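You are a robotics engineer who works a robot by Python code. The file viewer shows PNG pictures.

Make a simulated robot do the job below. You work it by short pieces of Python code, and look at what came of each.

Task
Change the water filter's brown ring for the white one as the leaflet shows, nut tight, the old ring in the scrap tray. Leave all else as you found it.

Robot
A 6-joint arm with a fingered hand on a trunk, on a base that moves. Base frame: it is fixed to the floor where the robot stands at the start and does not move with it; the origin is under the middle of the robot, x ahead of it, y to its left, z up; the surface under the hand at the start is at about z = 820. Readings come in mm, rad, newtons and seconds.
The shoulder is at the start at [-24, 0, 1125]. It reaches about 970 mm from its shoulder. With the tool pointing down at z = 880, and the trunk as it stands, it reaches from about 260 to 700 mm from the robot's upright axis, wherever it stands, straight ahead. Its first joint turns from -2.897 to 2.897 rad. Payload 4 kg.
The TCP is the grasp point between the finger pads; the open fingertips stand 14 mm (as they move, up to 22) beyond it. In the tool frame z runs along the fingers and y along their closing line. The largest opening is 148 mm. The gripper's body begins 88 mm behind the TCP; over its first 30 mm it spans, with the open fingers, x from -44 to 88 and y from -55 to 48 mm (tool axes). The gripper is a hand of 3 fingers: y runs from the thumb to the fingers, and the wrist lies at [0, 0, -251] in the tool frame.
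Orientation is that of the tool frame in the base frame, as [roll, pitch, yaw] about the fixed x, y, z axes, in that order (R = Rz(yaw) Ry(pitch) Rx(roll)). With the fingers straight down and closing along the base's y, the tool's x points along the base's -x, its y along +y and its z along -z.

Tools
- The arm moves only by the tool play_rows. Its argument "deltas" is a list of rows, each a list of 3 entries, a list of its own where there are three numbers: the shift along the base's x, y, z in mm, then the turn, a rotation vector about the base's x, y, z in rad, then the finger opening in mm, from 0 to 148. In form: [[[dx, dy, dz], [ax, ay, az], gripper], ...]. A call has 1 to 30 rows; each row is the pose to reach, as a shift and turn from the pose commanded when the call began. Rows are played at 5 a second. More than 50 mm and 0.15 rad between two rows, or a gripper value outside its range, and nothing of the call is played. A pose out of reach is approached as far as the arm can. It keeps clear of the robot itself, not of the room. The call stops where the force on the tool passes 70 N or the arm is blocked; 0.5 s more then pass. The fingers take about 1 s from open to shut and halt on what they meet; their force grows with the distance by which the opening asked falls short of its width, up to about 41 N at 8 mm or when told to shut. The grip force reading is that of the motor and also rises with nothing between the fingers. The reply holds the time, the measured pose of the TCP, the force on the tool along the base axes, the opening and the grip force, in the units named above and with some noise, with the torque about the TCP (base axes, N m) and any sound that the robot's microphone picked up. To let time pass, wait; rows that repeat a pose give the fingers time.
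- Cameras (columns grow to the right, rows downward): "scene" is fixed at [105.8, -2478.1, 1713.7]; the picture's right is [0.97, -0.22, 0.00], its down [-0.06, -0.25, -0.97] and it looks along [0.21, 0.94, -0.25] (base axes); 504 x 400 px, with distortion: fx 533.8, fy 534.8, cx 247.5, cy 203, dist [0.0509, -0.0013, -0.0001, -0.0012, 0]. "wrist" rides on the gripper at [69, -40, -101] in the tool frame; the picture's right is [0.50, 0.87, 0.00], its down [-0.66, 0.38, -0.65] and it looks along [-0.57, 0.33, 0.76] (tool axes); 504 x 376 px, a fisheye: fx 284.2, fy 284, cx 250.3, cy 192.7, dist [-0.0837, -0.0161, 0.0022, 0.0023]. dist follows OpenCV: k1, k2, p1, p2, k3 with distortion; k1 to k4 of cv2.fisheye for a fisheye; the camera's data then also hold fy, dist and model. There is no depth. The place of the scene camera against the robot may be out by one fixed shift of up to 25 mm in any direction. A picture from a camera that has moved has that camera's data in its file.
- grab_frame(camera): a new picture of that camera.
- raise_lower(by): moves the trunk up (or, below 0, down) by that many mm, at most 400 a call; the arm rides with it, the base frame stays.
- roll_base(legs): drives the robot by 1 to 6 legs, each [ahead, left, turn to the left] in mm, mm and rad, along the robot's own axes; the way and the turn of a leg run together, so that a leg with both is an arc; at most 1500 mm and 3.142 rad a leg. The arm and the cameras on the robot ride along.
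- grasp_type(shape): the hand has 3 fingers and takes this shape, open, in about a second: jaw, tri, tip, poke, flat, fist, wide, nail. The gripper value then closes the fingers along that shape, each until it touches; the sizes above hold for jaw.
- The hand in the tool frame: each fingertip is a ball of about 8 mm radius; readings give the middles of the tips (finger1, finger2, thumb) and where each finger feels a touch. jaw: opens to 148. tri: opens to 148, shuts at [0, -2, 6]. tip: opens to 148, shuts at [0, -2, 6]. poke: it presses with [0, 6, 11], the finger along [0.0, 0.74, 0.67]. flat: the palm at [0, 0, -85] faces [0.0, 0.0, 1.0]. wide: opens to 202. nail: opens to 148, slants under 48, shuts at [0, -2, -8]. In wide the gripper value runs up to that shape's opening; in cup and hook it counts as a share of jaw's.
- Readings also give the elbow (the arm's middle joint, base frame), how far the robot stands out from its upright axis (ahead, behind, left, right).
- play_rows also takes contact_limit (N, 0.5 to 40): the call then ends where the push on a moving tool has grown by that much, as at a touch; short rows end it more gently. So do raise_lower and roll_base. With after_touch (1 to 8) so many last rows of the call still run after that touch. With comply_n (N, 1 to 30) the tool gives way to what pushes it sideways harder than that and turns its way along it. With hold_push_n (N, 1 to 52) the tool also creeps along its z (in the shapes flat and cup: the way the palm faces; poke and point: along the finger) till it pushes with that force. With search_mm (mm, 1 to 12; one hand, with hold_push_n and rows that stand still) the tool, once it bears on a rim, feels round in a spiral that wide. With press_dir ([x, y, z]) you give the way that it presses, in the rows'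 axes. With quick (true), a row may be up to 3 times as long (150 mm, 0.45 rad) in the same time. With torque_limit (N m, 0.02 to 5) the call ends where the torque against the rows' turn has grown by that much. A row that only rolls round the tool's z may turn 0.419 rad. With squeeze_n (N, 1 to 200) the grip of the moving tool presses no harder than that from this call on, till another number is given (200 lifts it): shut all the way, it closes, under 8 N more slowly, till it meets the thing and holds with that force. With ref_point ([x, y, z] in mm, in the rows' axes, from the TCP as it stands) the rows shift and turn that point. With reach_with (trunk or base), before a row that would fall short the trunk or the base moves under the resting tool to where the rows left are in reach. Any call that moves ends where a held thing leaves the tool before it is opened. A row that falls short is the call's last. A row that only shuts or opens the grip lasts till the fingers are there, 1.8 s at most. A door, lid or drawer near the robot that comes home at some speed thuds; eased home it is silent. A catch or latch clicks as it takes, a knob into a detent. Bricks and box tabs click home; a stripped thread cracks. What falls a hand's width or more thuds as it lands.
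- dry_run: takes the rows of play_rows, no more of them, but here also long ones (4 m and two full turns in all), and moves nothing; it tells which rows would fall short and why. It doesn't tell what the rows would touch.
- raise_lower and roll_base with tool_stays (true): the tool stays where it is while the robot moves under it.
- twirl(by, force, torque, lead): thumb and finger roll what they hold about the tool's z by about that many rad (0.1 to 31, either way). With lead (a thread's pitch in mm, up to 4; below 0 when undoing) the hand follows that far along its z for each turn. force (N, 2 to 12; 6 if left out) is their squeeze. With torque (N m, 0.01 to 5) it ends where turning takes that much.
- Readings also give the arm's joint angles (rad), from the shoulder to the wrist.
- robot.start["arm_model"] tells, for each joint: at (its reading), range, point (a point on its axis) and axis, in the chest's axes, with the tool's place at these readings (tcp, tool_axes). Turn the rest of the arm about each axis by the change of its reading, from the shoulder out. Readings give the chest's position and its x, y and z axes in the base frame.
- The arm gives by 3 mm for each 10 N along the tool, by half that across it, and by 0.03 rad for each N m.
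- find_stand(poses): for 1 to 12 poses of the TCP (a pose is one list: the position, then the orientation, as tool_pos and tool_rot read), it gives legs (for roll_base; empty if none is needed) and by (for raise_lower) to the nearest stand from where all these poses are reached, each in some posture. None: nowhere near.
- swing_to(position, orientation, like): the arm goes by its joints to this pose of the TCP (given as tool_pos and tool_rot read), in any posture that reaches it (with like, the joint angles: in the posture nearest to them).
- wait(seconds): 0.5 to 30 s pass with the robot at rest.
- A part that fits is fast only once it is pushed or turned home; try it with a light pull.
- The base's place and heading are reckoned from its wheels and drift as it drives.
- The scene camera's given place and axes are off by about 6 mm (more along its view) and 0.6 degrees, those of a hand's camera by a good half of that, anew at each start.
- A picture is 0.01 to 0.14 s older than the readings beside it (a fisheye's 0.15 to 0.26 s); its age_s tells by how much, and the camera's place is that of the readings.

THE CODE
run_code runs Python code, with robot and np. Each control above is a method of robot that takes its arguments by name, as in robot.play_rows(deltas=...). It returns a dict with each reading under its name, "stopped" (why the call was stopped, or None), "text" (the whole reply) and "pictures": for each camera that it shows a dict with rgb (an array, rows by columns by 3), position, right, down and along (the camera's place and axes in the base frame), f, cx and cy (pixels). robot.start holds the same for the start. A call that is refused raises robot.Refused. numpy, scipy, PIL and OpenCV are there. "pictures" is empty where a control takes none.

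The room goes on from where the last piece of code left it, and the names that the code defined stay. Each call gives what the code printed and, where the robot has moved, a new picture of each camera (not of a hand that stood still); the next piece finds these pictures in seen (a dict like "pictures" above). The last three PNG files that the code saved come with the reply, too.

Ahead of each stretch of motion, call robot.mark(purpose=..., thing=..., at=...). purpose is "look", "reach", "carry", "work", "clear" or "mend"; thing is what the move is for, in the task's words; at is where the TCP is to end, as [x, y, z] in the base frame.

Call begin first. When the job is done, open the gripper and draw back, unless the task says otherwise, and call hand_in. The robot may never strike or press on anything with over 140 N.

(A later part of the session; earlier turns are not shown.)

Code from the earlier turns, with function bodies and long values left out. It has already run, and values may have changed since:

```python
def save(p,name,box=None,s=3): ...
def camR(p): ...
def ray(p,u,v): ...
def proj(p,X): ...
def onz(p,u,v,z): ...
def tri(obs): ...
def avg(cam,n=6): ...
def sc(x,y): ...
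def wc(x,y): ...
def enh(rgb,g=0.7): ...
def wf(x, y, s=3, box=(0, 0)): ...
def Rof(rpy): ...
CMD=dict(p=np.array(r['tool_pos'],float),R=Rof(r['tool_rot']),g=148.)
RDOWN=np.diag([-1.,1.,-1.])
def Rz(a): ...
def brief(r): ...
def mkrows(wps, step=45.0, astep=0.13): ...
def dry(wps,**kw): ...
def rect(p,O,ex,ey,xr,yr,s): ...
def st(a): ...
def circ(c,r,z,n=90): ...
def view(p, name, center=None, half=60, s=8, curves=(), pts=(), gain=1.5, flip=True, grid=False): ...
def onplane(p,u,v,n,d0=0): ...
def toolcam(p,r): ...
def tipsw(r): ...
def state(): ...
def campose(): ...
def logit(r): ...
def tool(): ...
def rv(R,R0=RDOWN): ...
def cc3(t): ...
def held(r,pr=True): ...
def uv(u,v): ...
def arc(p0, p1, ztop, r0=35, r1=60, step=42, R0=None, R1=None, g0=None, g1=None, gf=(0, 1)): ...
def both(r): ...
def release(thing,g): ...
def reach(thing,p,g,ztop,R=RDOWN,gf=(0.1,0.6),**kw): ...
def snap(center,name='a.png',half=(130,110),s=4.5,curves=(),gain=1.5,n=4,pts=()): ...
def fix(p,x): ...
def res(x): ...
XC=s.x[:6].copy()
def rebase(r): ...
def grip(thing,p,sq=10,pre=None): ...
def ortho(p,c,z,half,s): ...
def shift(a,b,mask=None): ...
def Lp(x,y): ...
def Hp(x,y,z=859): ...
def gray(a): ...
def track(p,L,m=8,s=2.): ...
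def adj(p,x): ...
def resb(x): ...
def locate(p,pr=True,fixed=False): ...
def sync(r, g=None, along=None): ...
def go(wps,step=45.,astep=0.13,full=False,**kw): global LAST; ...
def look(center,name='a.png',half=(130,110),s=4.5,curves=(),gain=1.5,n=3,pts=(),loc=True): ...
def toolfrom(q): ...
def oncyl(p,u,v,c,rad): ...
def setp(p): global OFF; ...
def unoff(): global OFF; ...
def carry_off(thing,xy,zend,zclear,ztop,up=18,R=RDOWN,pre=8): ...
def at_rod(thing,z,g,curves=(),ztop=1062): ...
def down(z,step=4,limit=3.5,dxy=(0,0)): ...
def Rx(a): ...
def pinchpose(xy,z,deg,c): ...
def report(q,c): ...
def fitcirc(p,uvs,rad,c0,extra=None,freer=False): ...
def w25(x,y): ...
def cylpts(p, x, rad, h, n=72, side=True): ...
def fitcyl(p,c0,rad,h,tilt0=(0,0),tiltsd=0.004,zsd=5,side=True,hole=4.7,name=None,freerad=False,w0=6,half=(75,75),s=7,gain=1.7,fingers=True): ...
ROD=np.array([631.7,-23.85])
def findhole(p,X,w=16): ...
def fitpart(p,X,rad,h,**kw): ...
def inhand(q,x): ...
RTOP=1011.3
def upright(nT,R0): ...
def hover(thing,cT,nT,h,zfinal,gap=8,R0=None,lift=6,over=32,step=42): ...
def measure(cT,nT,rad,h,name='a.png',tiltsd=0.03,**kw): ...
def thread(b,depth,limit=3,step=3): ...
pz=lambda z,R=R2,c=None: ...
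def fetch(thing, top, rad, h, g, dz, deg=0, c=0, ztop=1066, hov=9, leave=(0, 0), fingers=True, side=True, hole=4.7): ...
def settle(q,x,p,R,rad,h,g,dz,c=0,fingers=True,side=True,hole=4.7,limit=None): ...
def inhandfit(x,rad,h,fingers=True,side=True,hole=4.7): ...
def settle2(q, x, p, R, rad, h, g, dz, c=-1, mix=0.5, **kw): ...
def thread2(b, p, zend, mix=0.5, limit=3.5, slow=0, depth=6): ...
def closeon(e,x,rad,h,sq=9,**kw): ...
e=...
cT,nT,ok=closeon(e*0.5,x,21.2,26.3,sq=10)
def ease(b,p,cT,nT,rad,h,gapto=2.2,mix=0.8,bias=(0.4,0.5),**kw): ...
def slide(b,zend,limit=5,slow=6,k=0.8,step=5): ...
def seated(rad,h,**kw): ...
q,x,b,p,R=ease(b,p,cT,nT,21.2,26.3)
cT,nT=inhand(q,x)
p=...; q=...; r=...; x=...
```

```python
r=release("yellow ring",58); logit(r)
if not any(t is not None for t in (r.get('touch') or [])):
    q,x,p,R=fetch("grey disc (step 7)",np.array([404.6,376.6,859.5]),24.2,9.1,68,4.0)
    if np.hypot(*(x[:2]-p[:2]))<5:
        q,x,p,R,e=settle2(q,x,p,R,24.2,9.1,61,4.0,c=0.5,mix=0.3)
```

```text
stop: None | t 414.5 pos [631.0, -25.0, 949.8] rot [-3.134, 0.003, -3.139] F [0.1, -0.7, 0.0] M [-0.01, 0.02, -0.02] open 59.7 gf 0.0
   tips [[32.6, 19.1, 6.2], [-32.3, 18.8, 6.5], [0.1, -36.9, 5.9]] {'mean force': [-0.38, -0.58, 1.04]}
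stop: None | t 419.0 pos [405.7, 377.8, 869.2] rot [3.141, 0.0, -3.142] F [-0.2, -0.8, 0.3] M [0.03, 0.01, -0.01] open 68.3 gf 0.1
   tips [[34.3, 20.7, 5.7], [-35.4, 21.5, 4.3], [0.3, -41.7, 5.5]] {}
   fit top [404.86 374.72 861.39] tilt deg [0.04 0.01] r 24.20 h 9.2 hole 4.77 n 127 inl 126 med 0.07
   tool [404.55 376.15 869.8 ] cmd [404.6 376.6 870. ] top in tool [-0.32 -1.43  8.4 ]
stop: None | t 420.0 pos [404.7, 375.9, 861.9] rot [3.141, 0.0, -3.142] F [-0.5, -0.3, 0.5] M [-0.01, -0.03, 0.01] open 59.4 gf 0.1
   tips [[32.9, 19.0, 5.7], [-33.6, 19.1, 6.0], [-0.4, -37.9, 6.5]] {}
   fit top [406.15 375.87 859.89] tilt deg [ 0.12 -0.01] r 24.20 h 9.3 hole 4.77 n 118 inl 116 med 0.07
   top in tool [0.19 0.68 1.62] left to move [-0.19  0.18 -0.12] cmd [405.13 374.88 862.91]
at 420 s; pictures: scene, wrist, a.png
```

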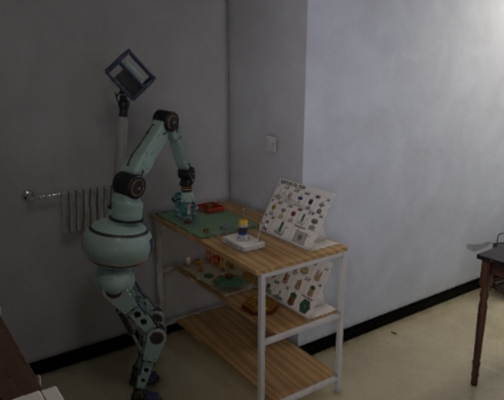

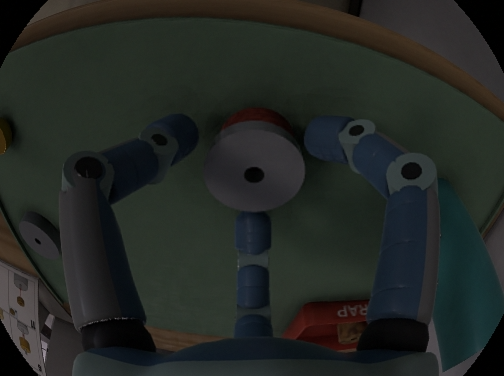

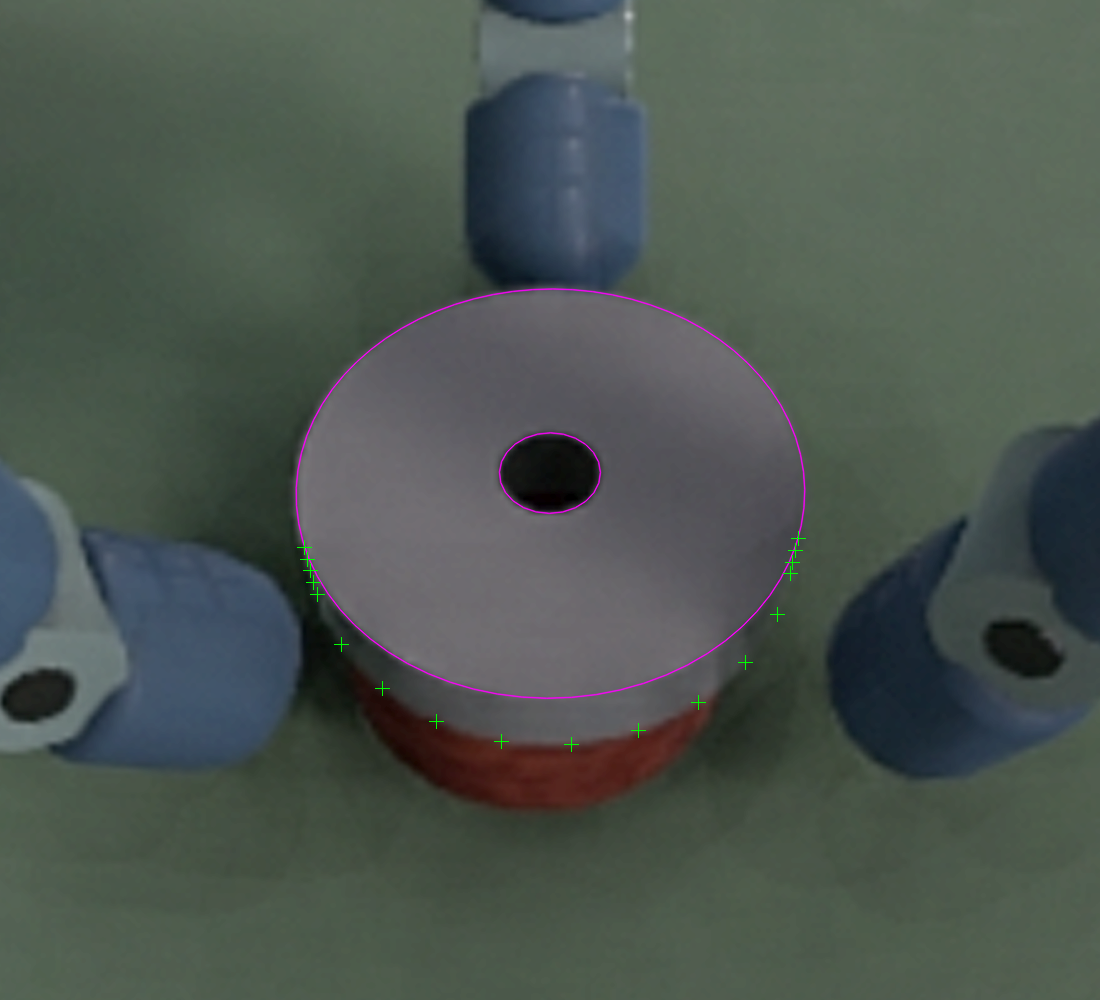

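```python
cT,nT,ok=closeon(e*0.5,x,24.2,9.1,sq=10)
if ok and abs(nT[2])>0.995 and -1.5<cT[2]<3.2:
    hover("grey disc (step 7)",cT+[0,0.6,-0.7],nT,9.1,960.4,gap=6.5)
    q,x,b,p,R=measure(cT,nT,24.2,9.1,name='b.png')
    cT,nT=inhand(q,x)
    if np.hypot(*(b[:2]-ROD))<3.5 and b[2]-RTOP>3.5:
        q,x,b,p,R=ease(b,p,cT,nT,24.2,9.1,bias=(0.2,0.1)); cT,nT=inhand(q,x)
```

```text
stop: None | t 421.5 pos [408.1, 377.0, 861.8] rot [3.141, 0.0, -3.142] F [0.8, 0.5, 0.4] M [-0.02, -0.01, 0.07] open 42.4 gf 9.8
   tips [[25.8, 14.0, 6.0], [-24.8, 14.0, 5.6], [0.5, -28.2, 4.5]] {'touch': [[20.3, 12.7, 6.6], [-20.4, 11.8, 5.5], [-0.3, -22.8, 4.6]]}
   fit top [406.12 376.41 861.83] tilt deg [-0.24  0.46] r 24.20 h 9.1 hole 4.76 n 83 inl 83 med 0.09
   in hand [-0.19  0.51  0.69] lean 0.3 -0.5
   touches below top [6.0, 4.6, 4.0]
stop: None | t 425.7 pos [632.4, -27.5, 1026.2] rot [3.136, 0.004, -3.139] F [0.5, 0.2, 0.0] M [-0.02, 0.0, -0.02] open 42.2 gf 10.8
   tips [[25.8, 14.0, 6.0], [-24.8, 14.0, 5.6], [-0.8, -27.9, 5.7]] {'touch': [[19.7, 12.7, 6.8], [-19.7, 12.6, 5.8], [0.1, -22.5, 5.8]]}
   locate: n 19 corr [-0.38  0.93 -0.01 -0.67 -0.29 -1.2 ] rms 0.14 age 0.197
   fit top [ 633.13  -25.01 1024.48] tilt deg [ 0.43 -0.09] r 24.20 h 9.3 hole 4.77 n 84 inl 79 med 0.09
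   tool [ 632.65  -26.   1025.27] reading [632.4, -27.5, 1026.2] cmd [ 631.51  -24.96 1026.89] 
   bottom centre [ 633.15  -24.94 1015.38] off rod [ 1.45 -1.09] gap 4.1 in hand [-0.48  0.99  0.8 ] moved [-0.29  0.48  0.11]
   ease [-0.7   0.17] -3.1704468605539886
stop: None | t 426.5 pos [631.3, -26.5, 1025.1] rot [3.136, 0.006, -3.139] F [0.5, 0.1, -1.3] M [-0.04, -0.02, -0.01] open 41.9 gf 9.3
   tips [[25.8, 14.0, 6.0], [-25.0, 15.4, 6.3], [-0.8, -27.9, 5.7]] {'touch': [[19.6, 13.3, 5.5], [-19.8, 13.0, 6.7], [0.1, -22.1, 5.5]]}
   locate: n 19 corr [ 0.46 -0.29 -0.64 -2.72 -0.64 -1.24] rms 0.14 age 0.196
   fit top [ 632.43  -24.73 1022.15] tilt deg [ 0.57 -0.28] r 24.20 h 9.3 hole 4.76 n 85 inl 78 med 0.12
   tool [ 631.85  -25.95 1023.11] reading [631.3, -26.5, 1025.1] cmd [ 630.81  -24.78 1023.72] 
   bottom centre [ 632.47  -24.64 1013.05] off rod [ 0.77 -0.79] gap 1.7 in hand [-0.57  1.22  0.97] moved [-0.09  0.23  0.17]
at 427 s; pictures: scene, wrist, a.png, b.png
```

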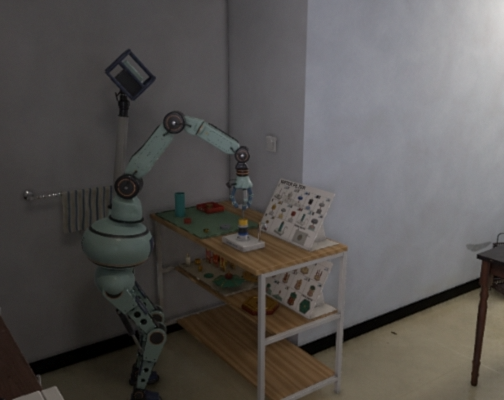

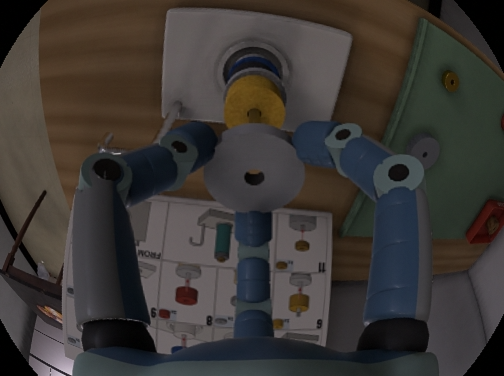

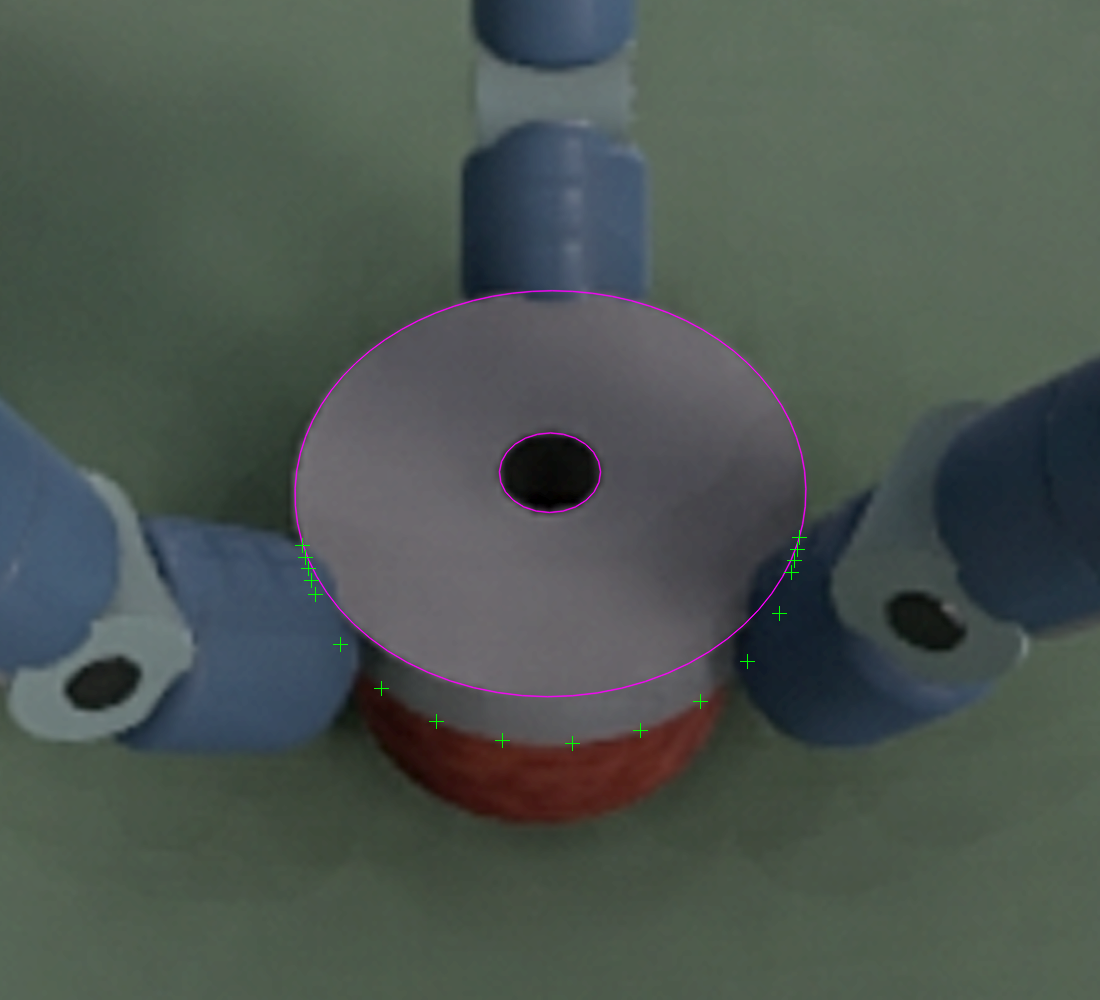

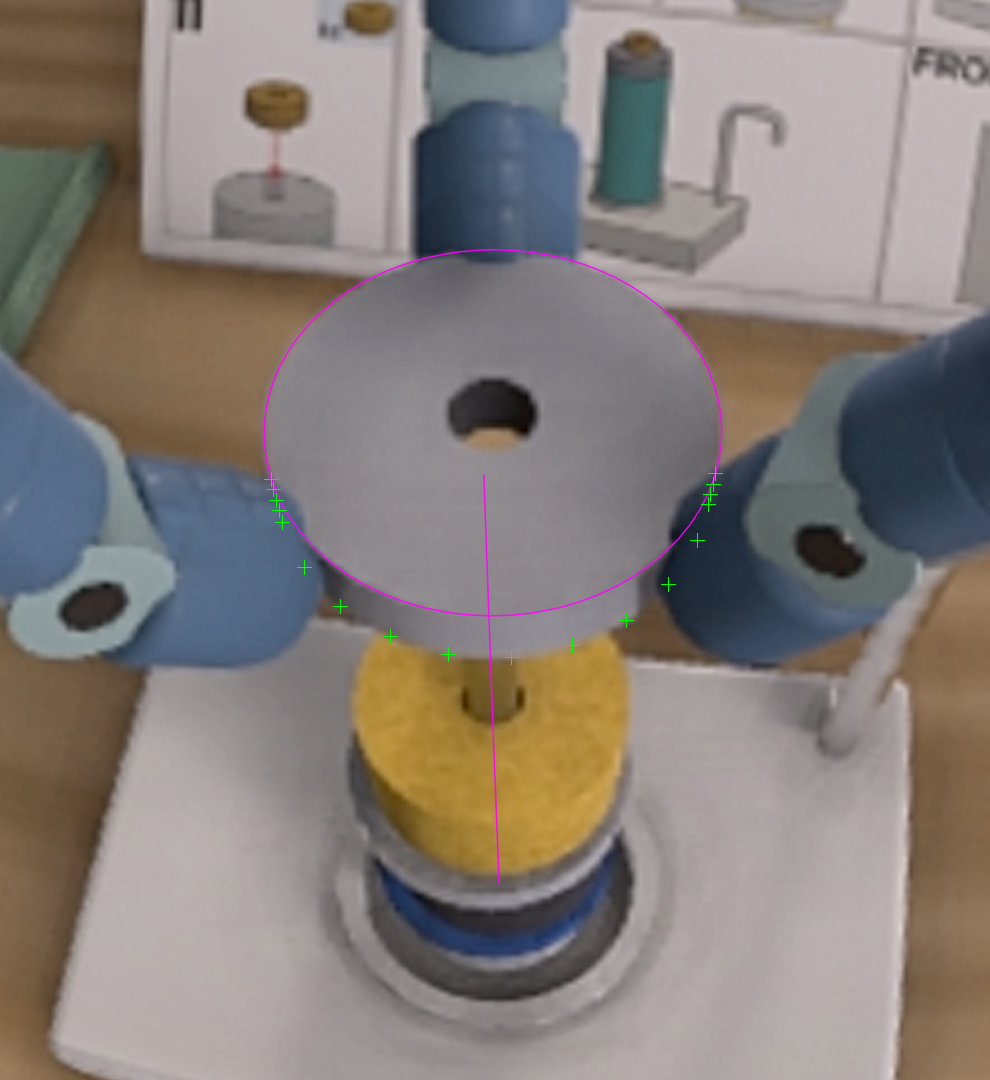

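```python
r=slide(b,960.4+cT[2]-1.3,k=0.85); q,x,p,R=seated(24.2,9.1)
```

```text
stop: None | t 430.4 pos [630.4, -23.2, 961.4] rot [3.135, 0.006, -3.14] F [2.5, -1.0, 3.2] M [-0.01, -0.02, 0.01] open 41.9 gf 10.1
   tips [[24.9, 15.6, 5.4], [-25.0, 15.4, 6.3], [-0.8, -27.9, 5.7]] {'touch': [[18.7, 12.5, 6.3], [-22.2, 13.3, 6.3], [0.3, -21.6, 5.9]]}
   locate: n 15 corr [ 0.21  1.7   0.    0.83 -0.23 -0.63] rms 0.13 age 0.177
vision [630.65 -24.39 961.22] [-1.59 -0.28  0.61] readings [630.39 -24.66 961.29] cmd [630.16 -24.11 960.07]
rod top in tool [ -1.46   0.69 -50.06] | at palm edge [ -1.81   0.82 -93.  ] | at tips [-1.01  0.53  5.5 ]
tips [[605.8, -8.8, 955.7], [655.7, -9.0, 955.2], [631.5, -52.3, 955.4]]
   fit top [631.04 -23.09 960.67] tilt deg [ 0.12 -0.12] r 24.20 h 9.1 hole 4.70 n 62 inl 60 med 0.06
at 430 s; pictures: scene, wrist, a.png
```

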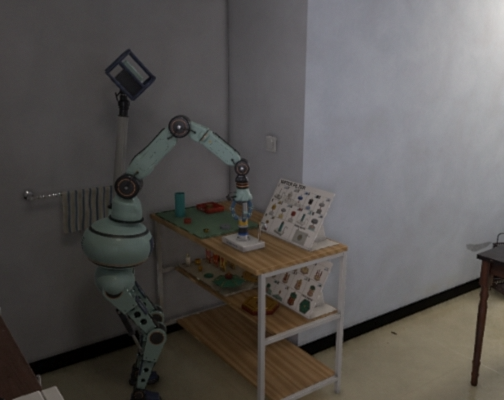

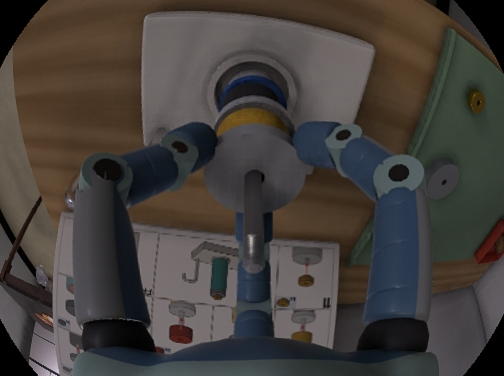

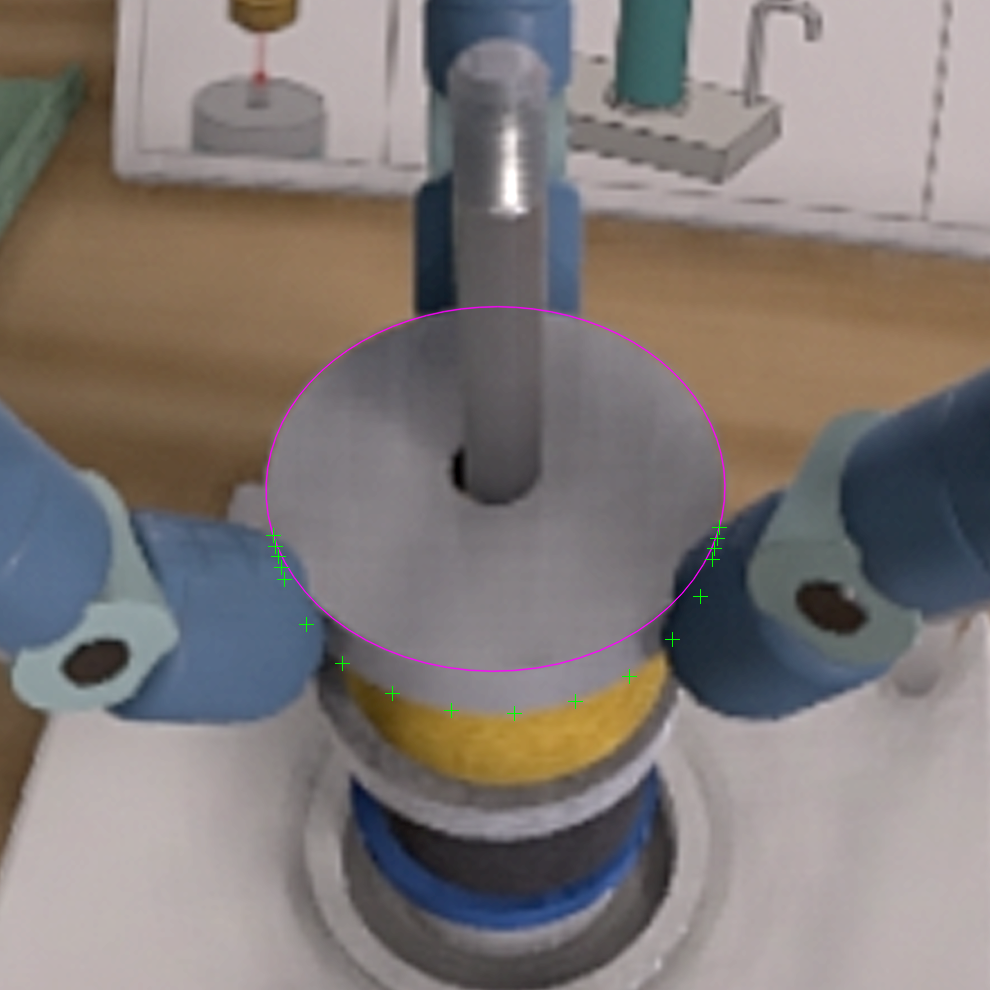

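```python
r=release("grey disc (step 7)",62); logit(r)
if not any(t is not None for t in (r.get('touch') or [])):
    q,x,p,R=fetch("red ring",np.array([405.0,376.0,851.0]),21.2,22,64,6)
    if np.hypot(*(x[:2]-p[:2]))<5:
        q,x,p,R,e=settle2(q,x,p,R,21.2,22,56,6,c=0.5,mix=0.2)
```

```text
stop: None | t 431.5 pos [629.4, -24.2, 960.6] rot [3.135, 0.006, -3.14] F [0.0, -0.6, -0.6] M [0.01, 0.01, 0.03] open 62.0 gf 0.1
   tips [[34.1, 20.1, 5.1], [-33.9, 20.2, 6.0], [0.1, -39.1, 5.7]] {'mean force': [0.98, -0.23, 1.06]}
stop: None | t 435.8 pos [404.1, 376.7, 859.0] rot [3.141, -0.002, 3.141] F [0.0, 0.2, 0.4] M [0.0, -0.01, -0.01] open 64.0 gf 0.1
   tips [[35.2, 20.6, 6.7], [-34.8, 20.6, 6.5], [-0.1, -39.9, 6.7]] {}
   fit top [404.21 377.59 848.54] tilt deg [0.13 0.1 ] r 21.20 h 22.4 hole 4.80 n 142 inl 138 med 0.09
   tool [405.09 378.12 858.51] cmd [405.  376.  859.5] top in tool [ 0.87 -0.53  9.97]
stop: None | t 436.7 pos [404.0, 375.2, 849.8] rot [3.141, 0.0, 3.141] F [0.8, 1.6, 0.7] M [-0.04, -0.02, 0.01] open 52.2 gf 0.1
   tips [[26.7, 15.2, 4.4], [-26.3, 14.5, 3.6], [-0.1, -34.0, 5.4]] {}
   fit top [404.96 376.83 851.16] tilt deg [0.11 0.11] r 21.20 h 22.3 hole 4.80 n 133 inl 130 med 0.09
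   top in tool [-0.43  1.32 -2.22] left to move [0.43 0.82 1.72] cmd [404.   375.19 848.9 ]
at 437 s; pictures: scene, wrist, a.png
```

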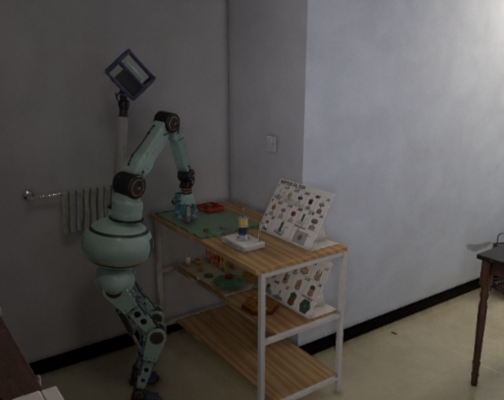

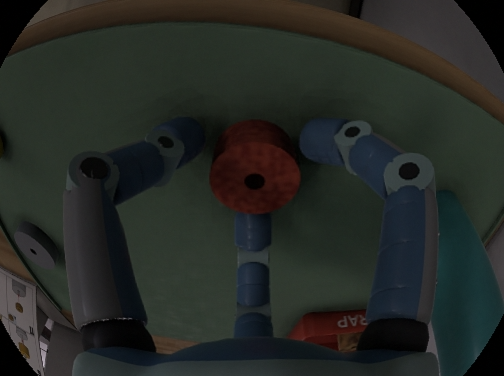

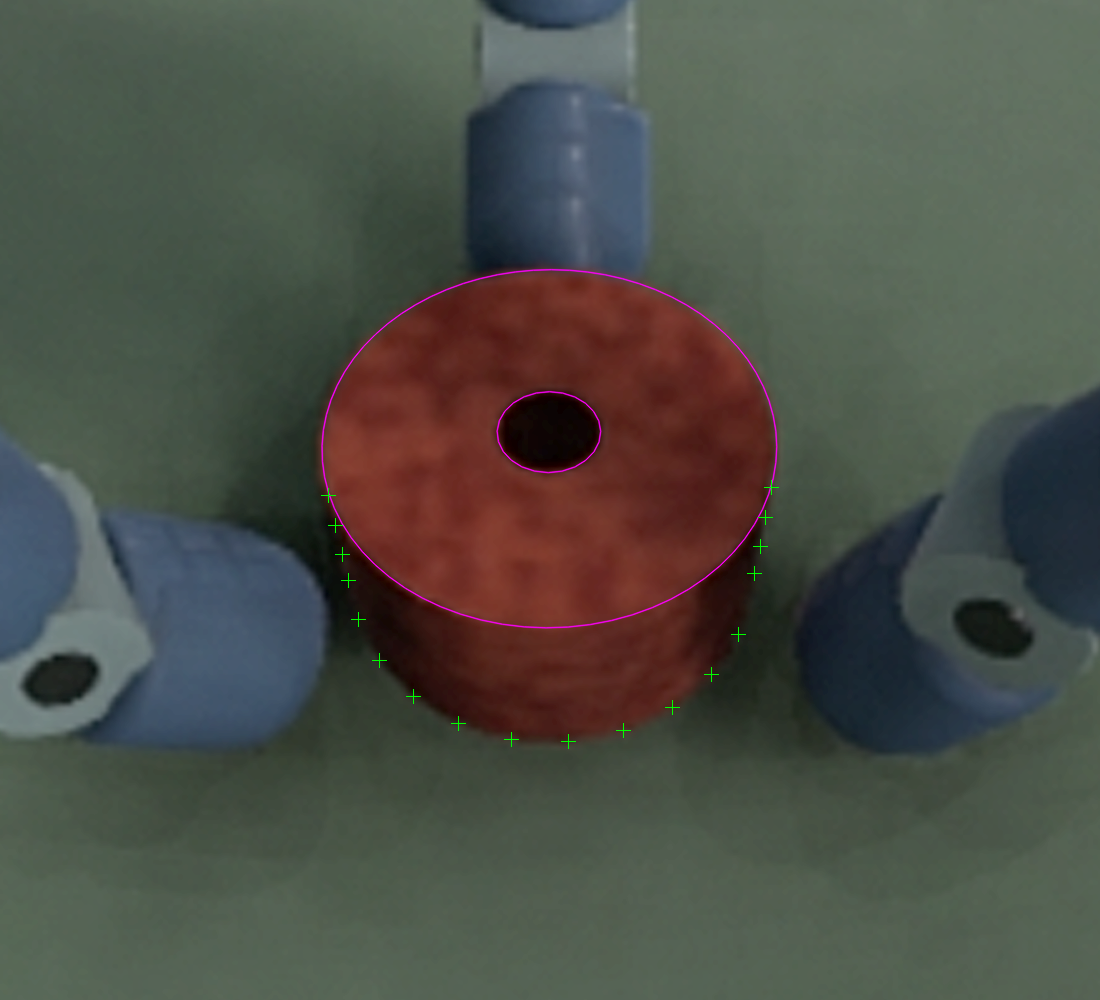

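```python
cT,nT,ok=closeon(e*0.7,x,21.2,22.3,sq=10)
if ok and abs(nT[2])>0.995:
    hover("red ring",cT+[0,0.5,-0.4],nT,22.3,982.9,gap=6.5)
    q,x,b,p,R=measure(cT,nT,21.2,22.3,name='b.png')
    cT,nT=inhand(q,x)
    if np.hypot(*(b[:2]-ROD))<3.5 and b[2]-RTOP>3.5:
        q,x,b,p,R=ease(b,p,cT,nT,21.2,22.3,mix=0.3,bias=(0.2,0.1)); cT,nT=inhand(q,x)
```

```text
stop: None | t 438.0 pos [404.0, 375.2, 849.8] rot [3.141, 0.0, 3.141] F [0.4, 0.2, -0.1] M [0.03, 0.0, 0.0] open 37.8 gf 7.1
   tips [[23.6, 13.0, 5.1], [-22.6, 13.4, 5.8], [0.6, -24.8, 3.9]] {'touch': [[17.5, 12.1, 5.0], [-16.0, 10.9, 6.1], [-0.1, -19.9, 5.3]]}
   fit top [404.63 376.8  850.88] tilt deg [0.04 0.23] r 21.20 h 22.2 hole 4.79 n 107 inl 107 med 0.07
   in hand [-0.1   1.19 -1.92] lean 0.0 -0.3
   touches below top [7.0, 7.9, 7.2]
stop: None | t 442.4 pos [631.5, -25.6, 1037.6] rot [3.139, 0.004, 3.14] F [0.2, 0.4, -1.1] M [0.03, -0.01, 0.01] open 37.6 gf 10.3
   tips [[23.6, 13.0, 5.1], [-22.6, 13.4, 5.8], [-0.4, -23.8, 5.0]] {'touch': [[17.0, 12.0, 5.3], [-18.5, 11.2, 5.6], [-0.2, -18.3, 5.0]]}
   locate: n 18 corr [ 1.55 -0.58  0.08 -0.94  4.13 -0.41] rms 0.1 age 0.186
   fit top [ 632.93  -24.15 1039.43] tilt deg [-0.45  0.43] r 21.20 h 22.1 hole 4.79 n 104 inl 99 med 0.10
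   tool [ 632.75  -26.13 1036.55] reading [631.5, -25.6, 1037.6] cmd [ 631.61  -25.54 1037.78] 
   bottom centre [ 632.76  -24.33 1017.13] off rod [ 1.06 -0.48] gap 5.8 in hand [-0.17  1.98 -2.88] moved [-0.07  0.78 -0.96]
   ease [-0.78  0.27] -3.999496068438725
stop: None | t 443.3 pos [631.0, -26.2, 1033.8] rot [3.139, 0.006, 3.14] F [0.9, -0.1, -0.4] M [0.01, 0.0, -0.02] open 37.6 gf 10.1
   tips [[23.6, 13.0, 5.1], [-22.6, 13.4, 5.8], [-0.4, -23.8, 5.0]] {'touch': [[16.8, 12.7, 5.5], [-17.5, 10.4, 5.9], [0.1, -18.7, 3.9]]}
   locate: n 17 corr [ 0.48  0.05 -0.46 -0.53 -0.52 -0.47] rms 0.07 age 0.185
   fit top [ 631.84  -23.52 1035.8 ] tilt deg [-0.56 -0.  ] r 21.20 h 22.1 hole 4.80 n 106 inl 100 med 0.13
   tool [ 631.67  -25.52 1032.96] reading [631.0, -26.2, 1033.8] cmd [ 630.83  -25.27 1033.78] 
   bottom centre [ 631.84  -23.74 1013.5 ] off rod [0.14 0.11] gap 2.2 in hand [-0.19  2.   -2.84] moved [-0.02  0.02  0.04]
at 443 s; pictures: scene, wrist, a.png, b.png
```

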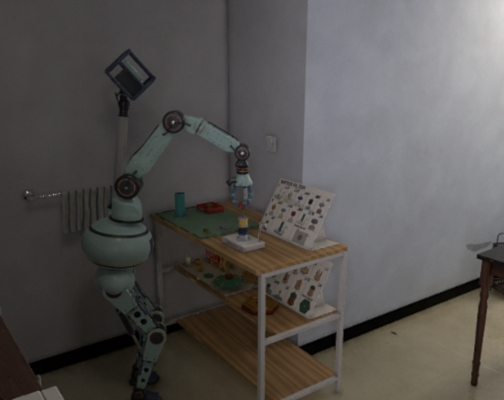

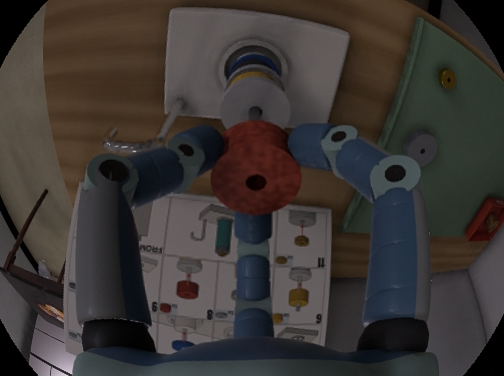

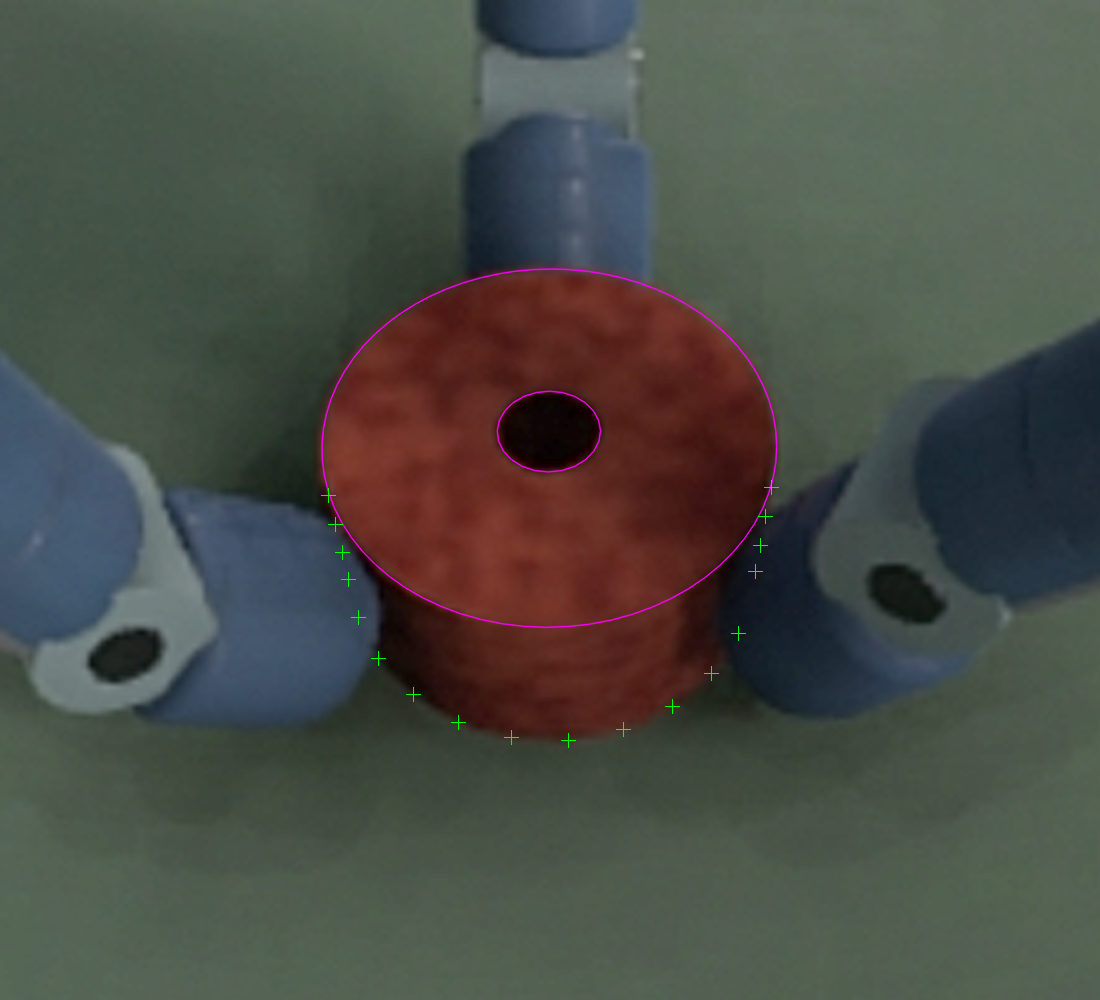

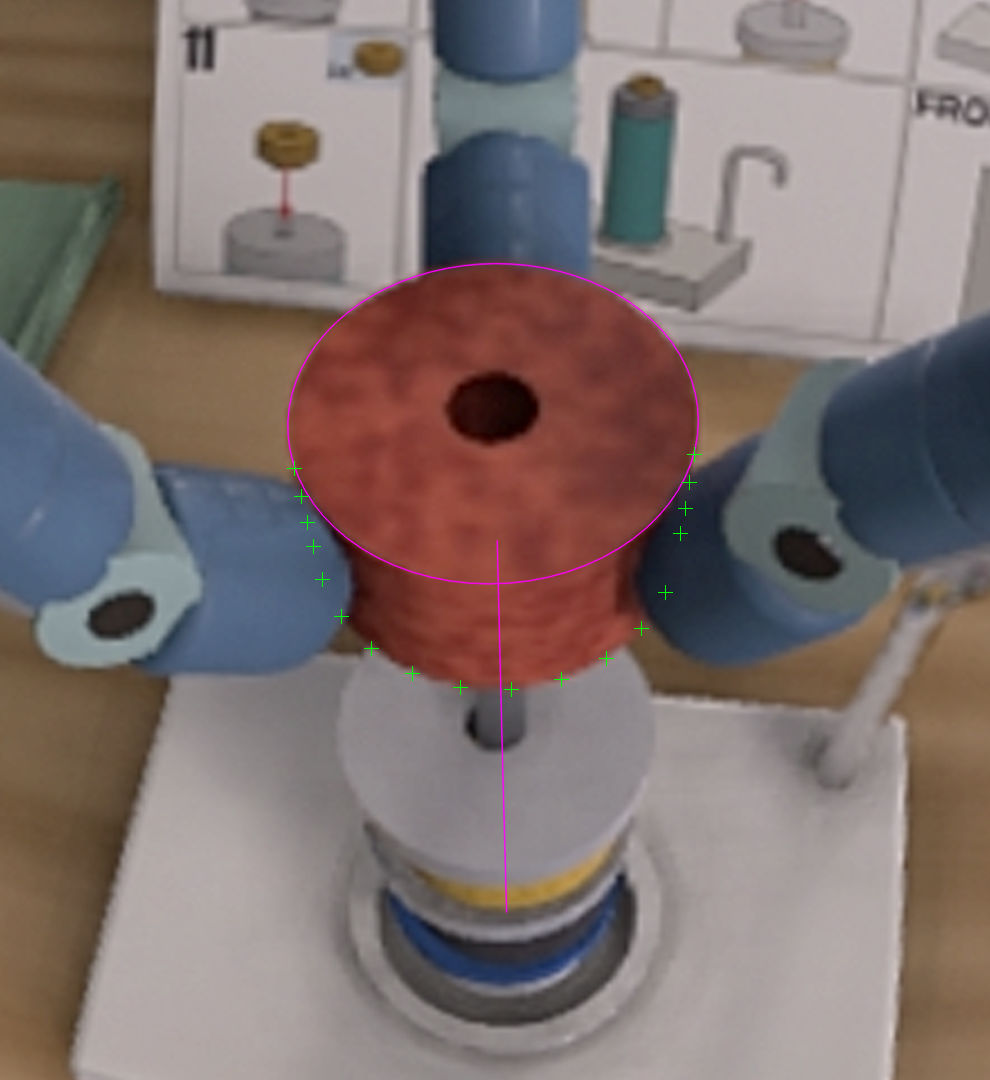

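```python
r=slide(b,982.8+cT[2]-1.0,k=0.5); q,x,p,R=seated(21.2,22.2)
```

```text
stop: None | t 446.8 pos [630.9, -24.3, 980.7] rot [3.141, 0.007, 3.142] F [0.0, 1.5, 3.6] M [0.03, -0.02, -0.02] open 37.7 gf 10.1
   tips [[21.6, 14.1, 4.3], [-22.6, 13.4, 5.8], [-0.4, -23.8, 5.0]] {'touch': [[16.9, 11.7, 5.6], [-18.2, 11.7, 6.2], [-0.2, -19.5, 5.4]]}
   locate: n 16 corr [-0.17  0.09 -0.75 -1.38  0.39 -0.5 ] rms 0.14 age 0.183
vision [630.89 -25.25 979.77] [ 0.24 -1.42 -0.26] readings [630.99 -24.73 980.65] cmd [630.76 -25.32 978.96]
rod top in tool [ -1.01   1.41 -31.53] | at palm edge [ -1.4    1.43 -93.  ] | at tips [-0.78  1.4   5.5 ]
tips [[609.3, -11.1, 975.3], [653.5, -11.9, 974.1], [631.3, -49.0, 974.8]]
   fit top [631.11 -23.24 982.6 ] tilt deg [-0.44  0.3 ] r 21.20 h 21.8 hole 4.70 n 82 inl 79 med 0.10
at 447 s; pictures: scene, wrist, a.png
```

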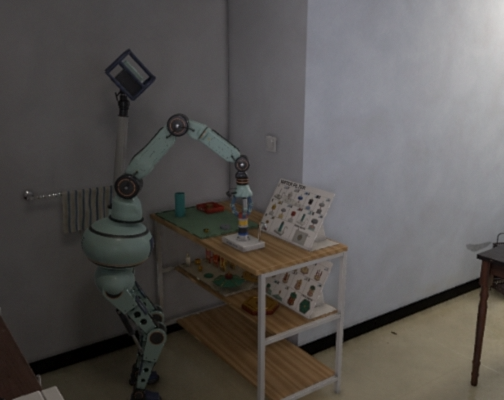

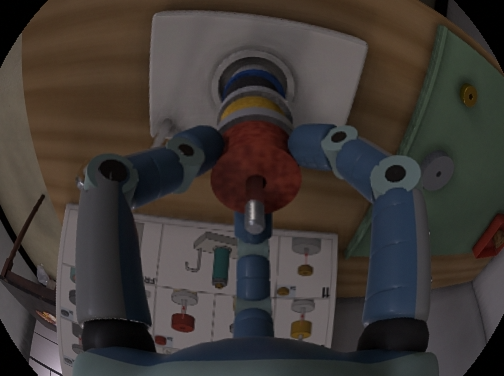

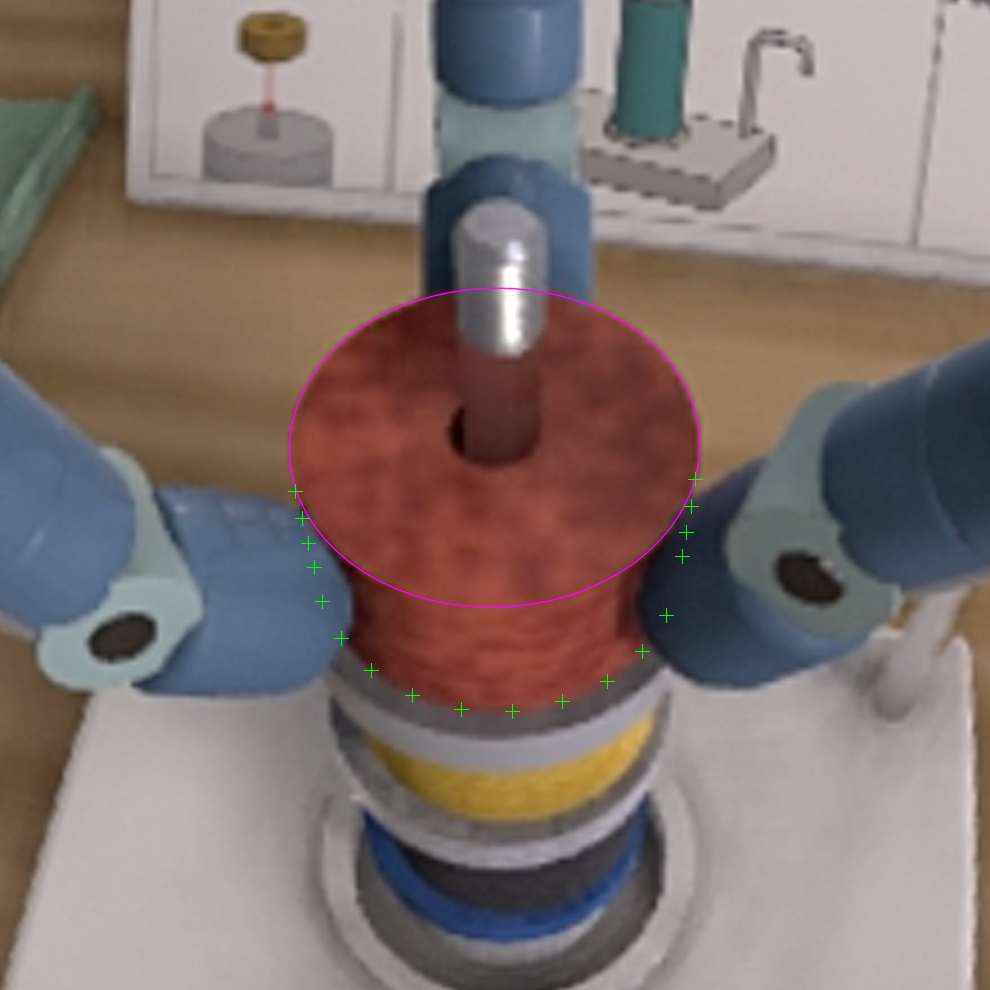

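```python
r=release("red ring",58); logit(r)
unoff(); pT=np.array([379.7,523.5,970.])
robot.mark(purpose="reach",thing="teal tube",at=[379.7,523.5,953.5])
p0=CMD['p']+[0,0,8]
r=go([(p0,None,None)]+arc(p0,pT+[0,0,3],1062,r0=26,r1=55,R1=RDOWN,g1=80,gf=(0.2,0.6),step=46)+[(pT+[0,0,0.6],None,None),(pT,None,None)]); logit(r)
q=fix(avg('wrist',4),XC)
x=fitcyl(q,np.array([379.7,523.5,963.]),29,134.5,zsd=4,hole=25.5,name='a.png',w0=8,half=(130,130),s=4,freerad=False)
p,R=toolfrom(q); print('tool',p,'top in tool',R.T@(x[:3]-p))
```

```text
stop: None | t 447.8 pos [630.2, -25.7, 979.0] rot [3.139, 0.003, -3.141] F [-0.1, 0.4, 0.1] M [-0.01, 0.02, -0.01] open 59.4 gf 0.0
   tips [[32.9, 19.1, 5.4], [-32.3, 18.6, 6.0], [0.3, -37.4, 6.3]] {'mean force': [-0.03, 0.2, 1.64]}
stop: None | t 452.2 pos [379.9, 524.5, 971.2] rot [-3.139, -0.001, 3.14] F [-0.2, 0.3, 0.4] M [-0.01, -0.01, 0.0] open 79.9 gf 0.1
   tips [[40.8, 23.9, 4.7], [-41.1, 24.2, 6.3], [0.0, -48.8, 5.9]] {}
   fit top [379.6  522.87 962.27] tilt deg [0.07 0.18] r 29.00 h 132.6 hole 25.45 n 134 inl 125 med 0.08
tool [380.11 523.79 969.24] top in tool [ 0.5  -0.91  6.97]
at 452 s; pictures: scene, wrist, a.png
```

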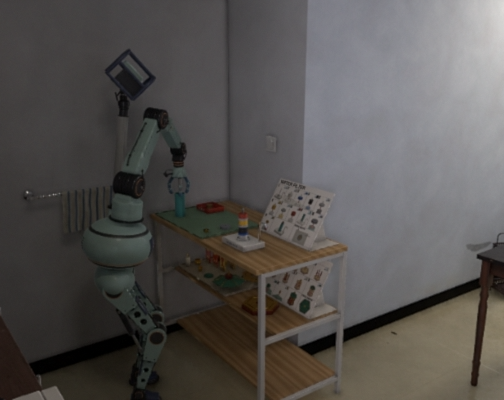

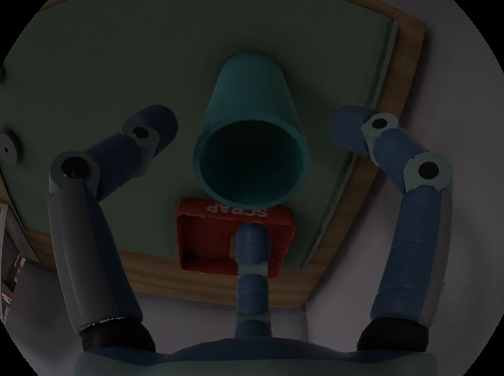

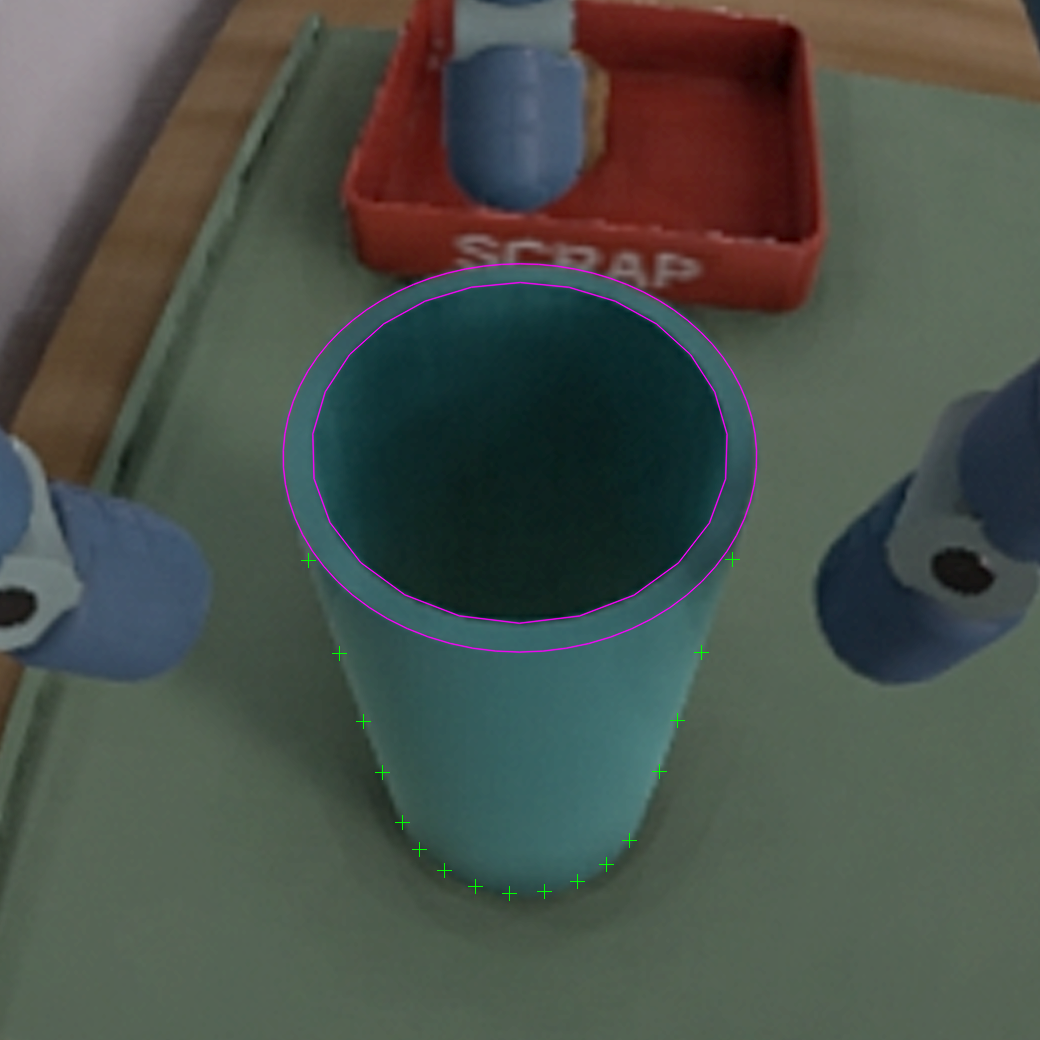

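```python
d=x[:3]-(p+RDOWN@np.array([0,0.5,-9.5])); p0=CMD['p'].copy(); print(d)
r=go([(p0+d*[1,1,0.55],None,76),(p0+d*[1,1,0.93],None,72),(p0+d,None,70)]); logit(r)
q=fix(avg('wrist',4),XC); x=fitcyl(q,x[:3],29,133,zsd=4,hole=25.45,w0=5); p,R=toolfrom(q); e=x[:3]-(p+R@np.array([0,0.5,-9.5])); print('left',e)
if np.hypot(*e[:2])<2.5:
    r=go([(CMD['p']+e*[0.7,0.7,0],None,0)],squeeze_n=12); logit(r)
    q=fix(avg('wrist',4),XC); x=fitcyl(q,x[:3],29,133,zsd=3,tiltsd=0.03,hole=25.45,name='a.png',w0=5,half=(130,130),s=4)
    cT,nT=inhand(q,x); print(cT,nT)
```

```text
[ -0.51  -1.42 -16.47]
stop: None | t 453.2 pos [381.1, 523.7, 954.2] rot [-3.141, -0.001, 3.14] F [0.2, 0.2, 0.0] M [0.0, -0.01, -0.01] open 69.1 gf 0.2
   tips [[37.4, 20.8, 6.3], [-36.4, 20.8, 5.2], [-0.2, -41.7, 5.4]] {}
   fit top [378.34 524.32 964.55] tilt deg [0.17 0.11] r 29.00 h 133.0 hole 25.45 n 123 inl 117 med 0.08
left [-1.12 -0.19  1.71]
stop: None | t 454.7 pos [379.5, 522.6, 953.7] rot [-3.141, -0.001, 3.14] F [0.0, 0.9, 0.7] M [-0.04, 0.0, -0.01] open 52.3 gf 11.8
   tips [[28.7, 17.2, 5.3], [-30.8, 16.2, 6.8], [0.7, -33.1, 6.0]] {'touch': [[25.0, 14.0, 6.0], [-25.5, 15.7, 5.7], [1.4, -28.1, 6.6]]}
   fit top [378.45 522.37 965.03] tilt deg [0.24 0.38] r 29.00 h 133.2 hole 25.43 n 115 inl 111 med 0.09
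[  0.76   1.09 -12.48] [-0.01 -0.   -1.  ]
at 455 s; pictures: scene, wrist, a.png
```

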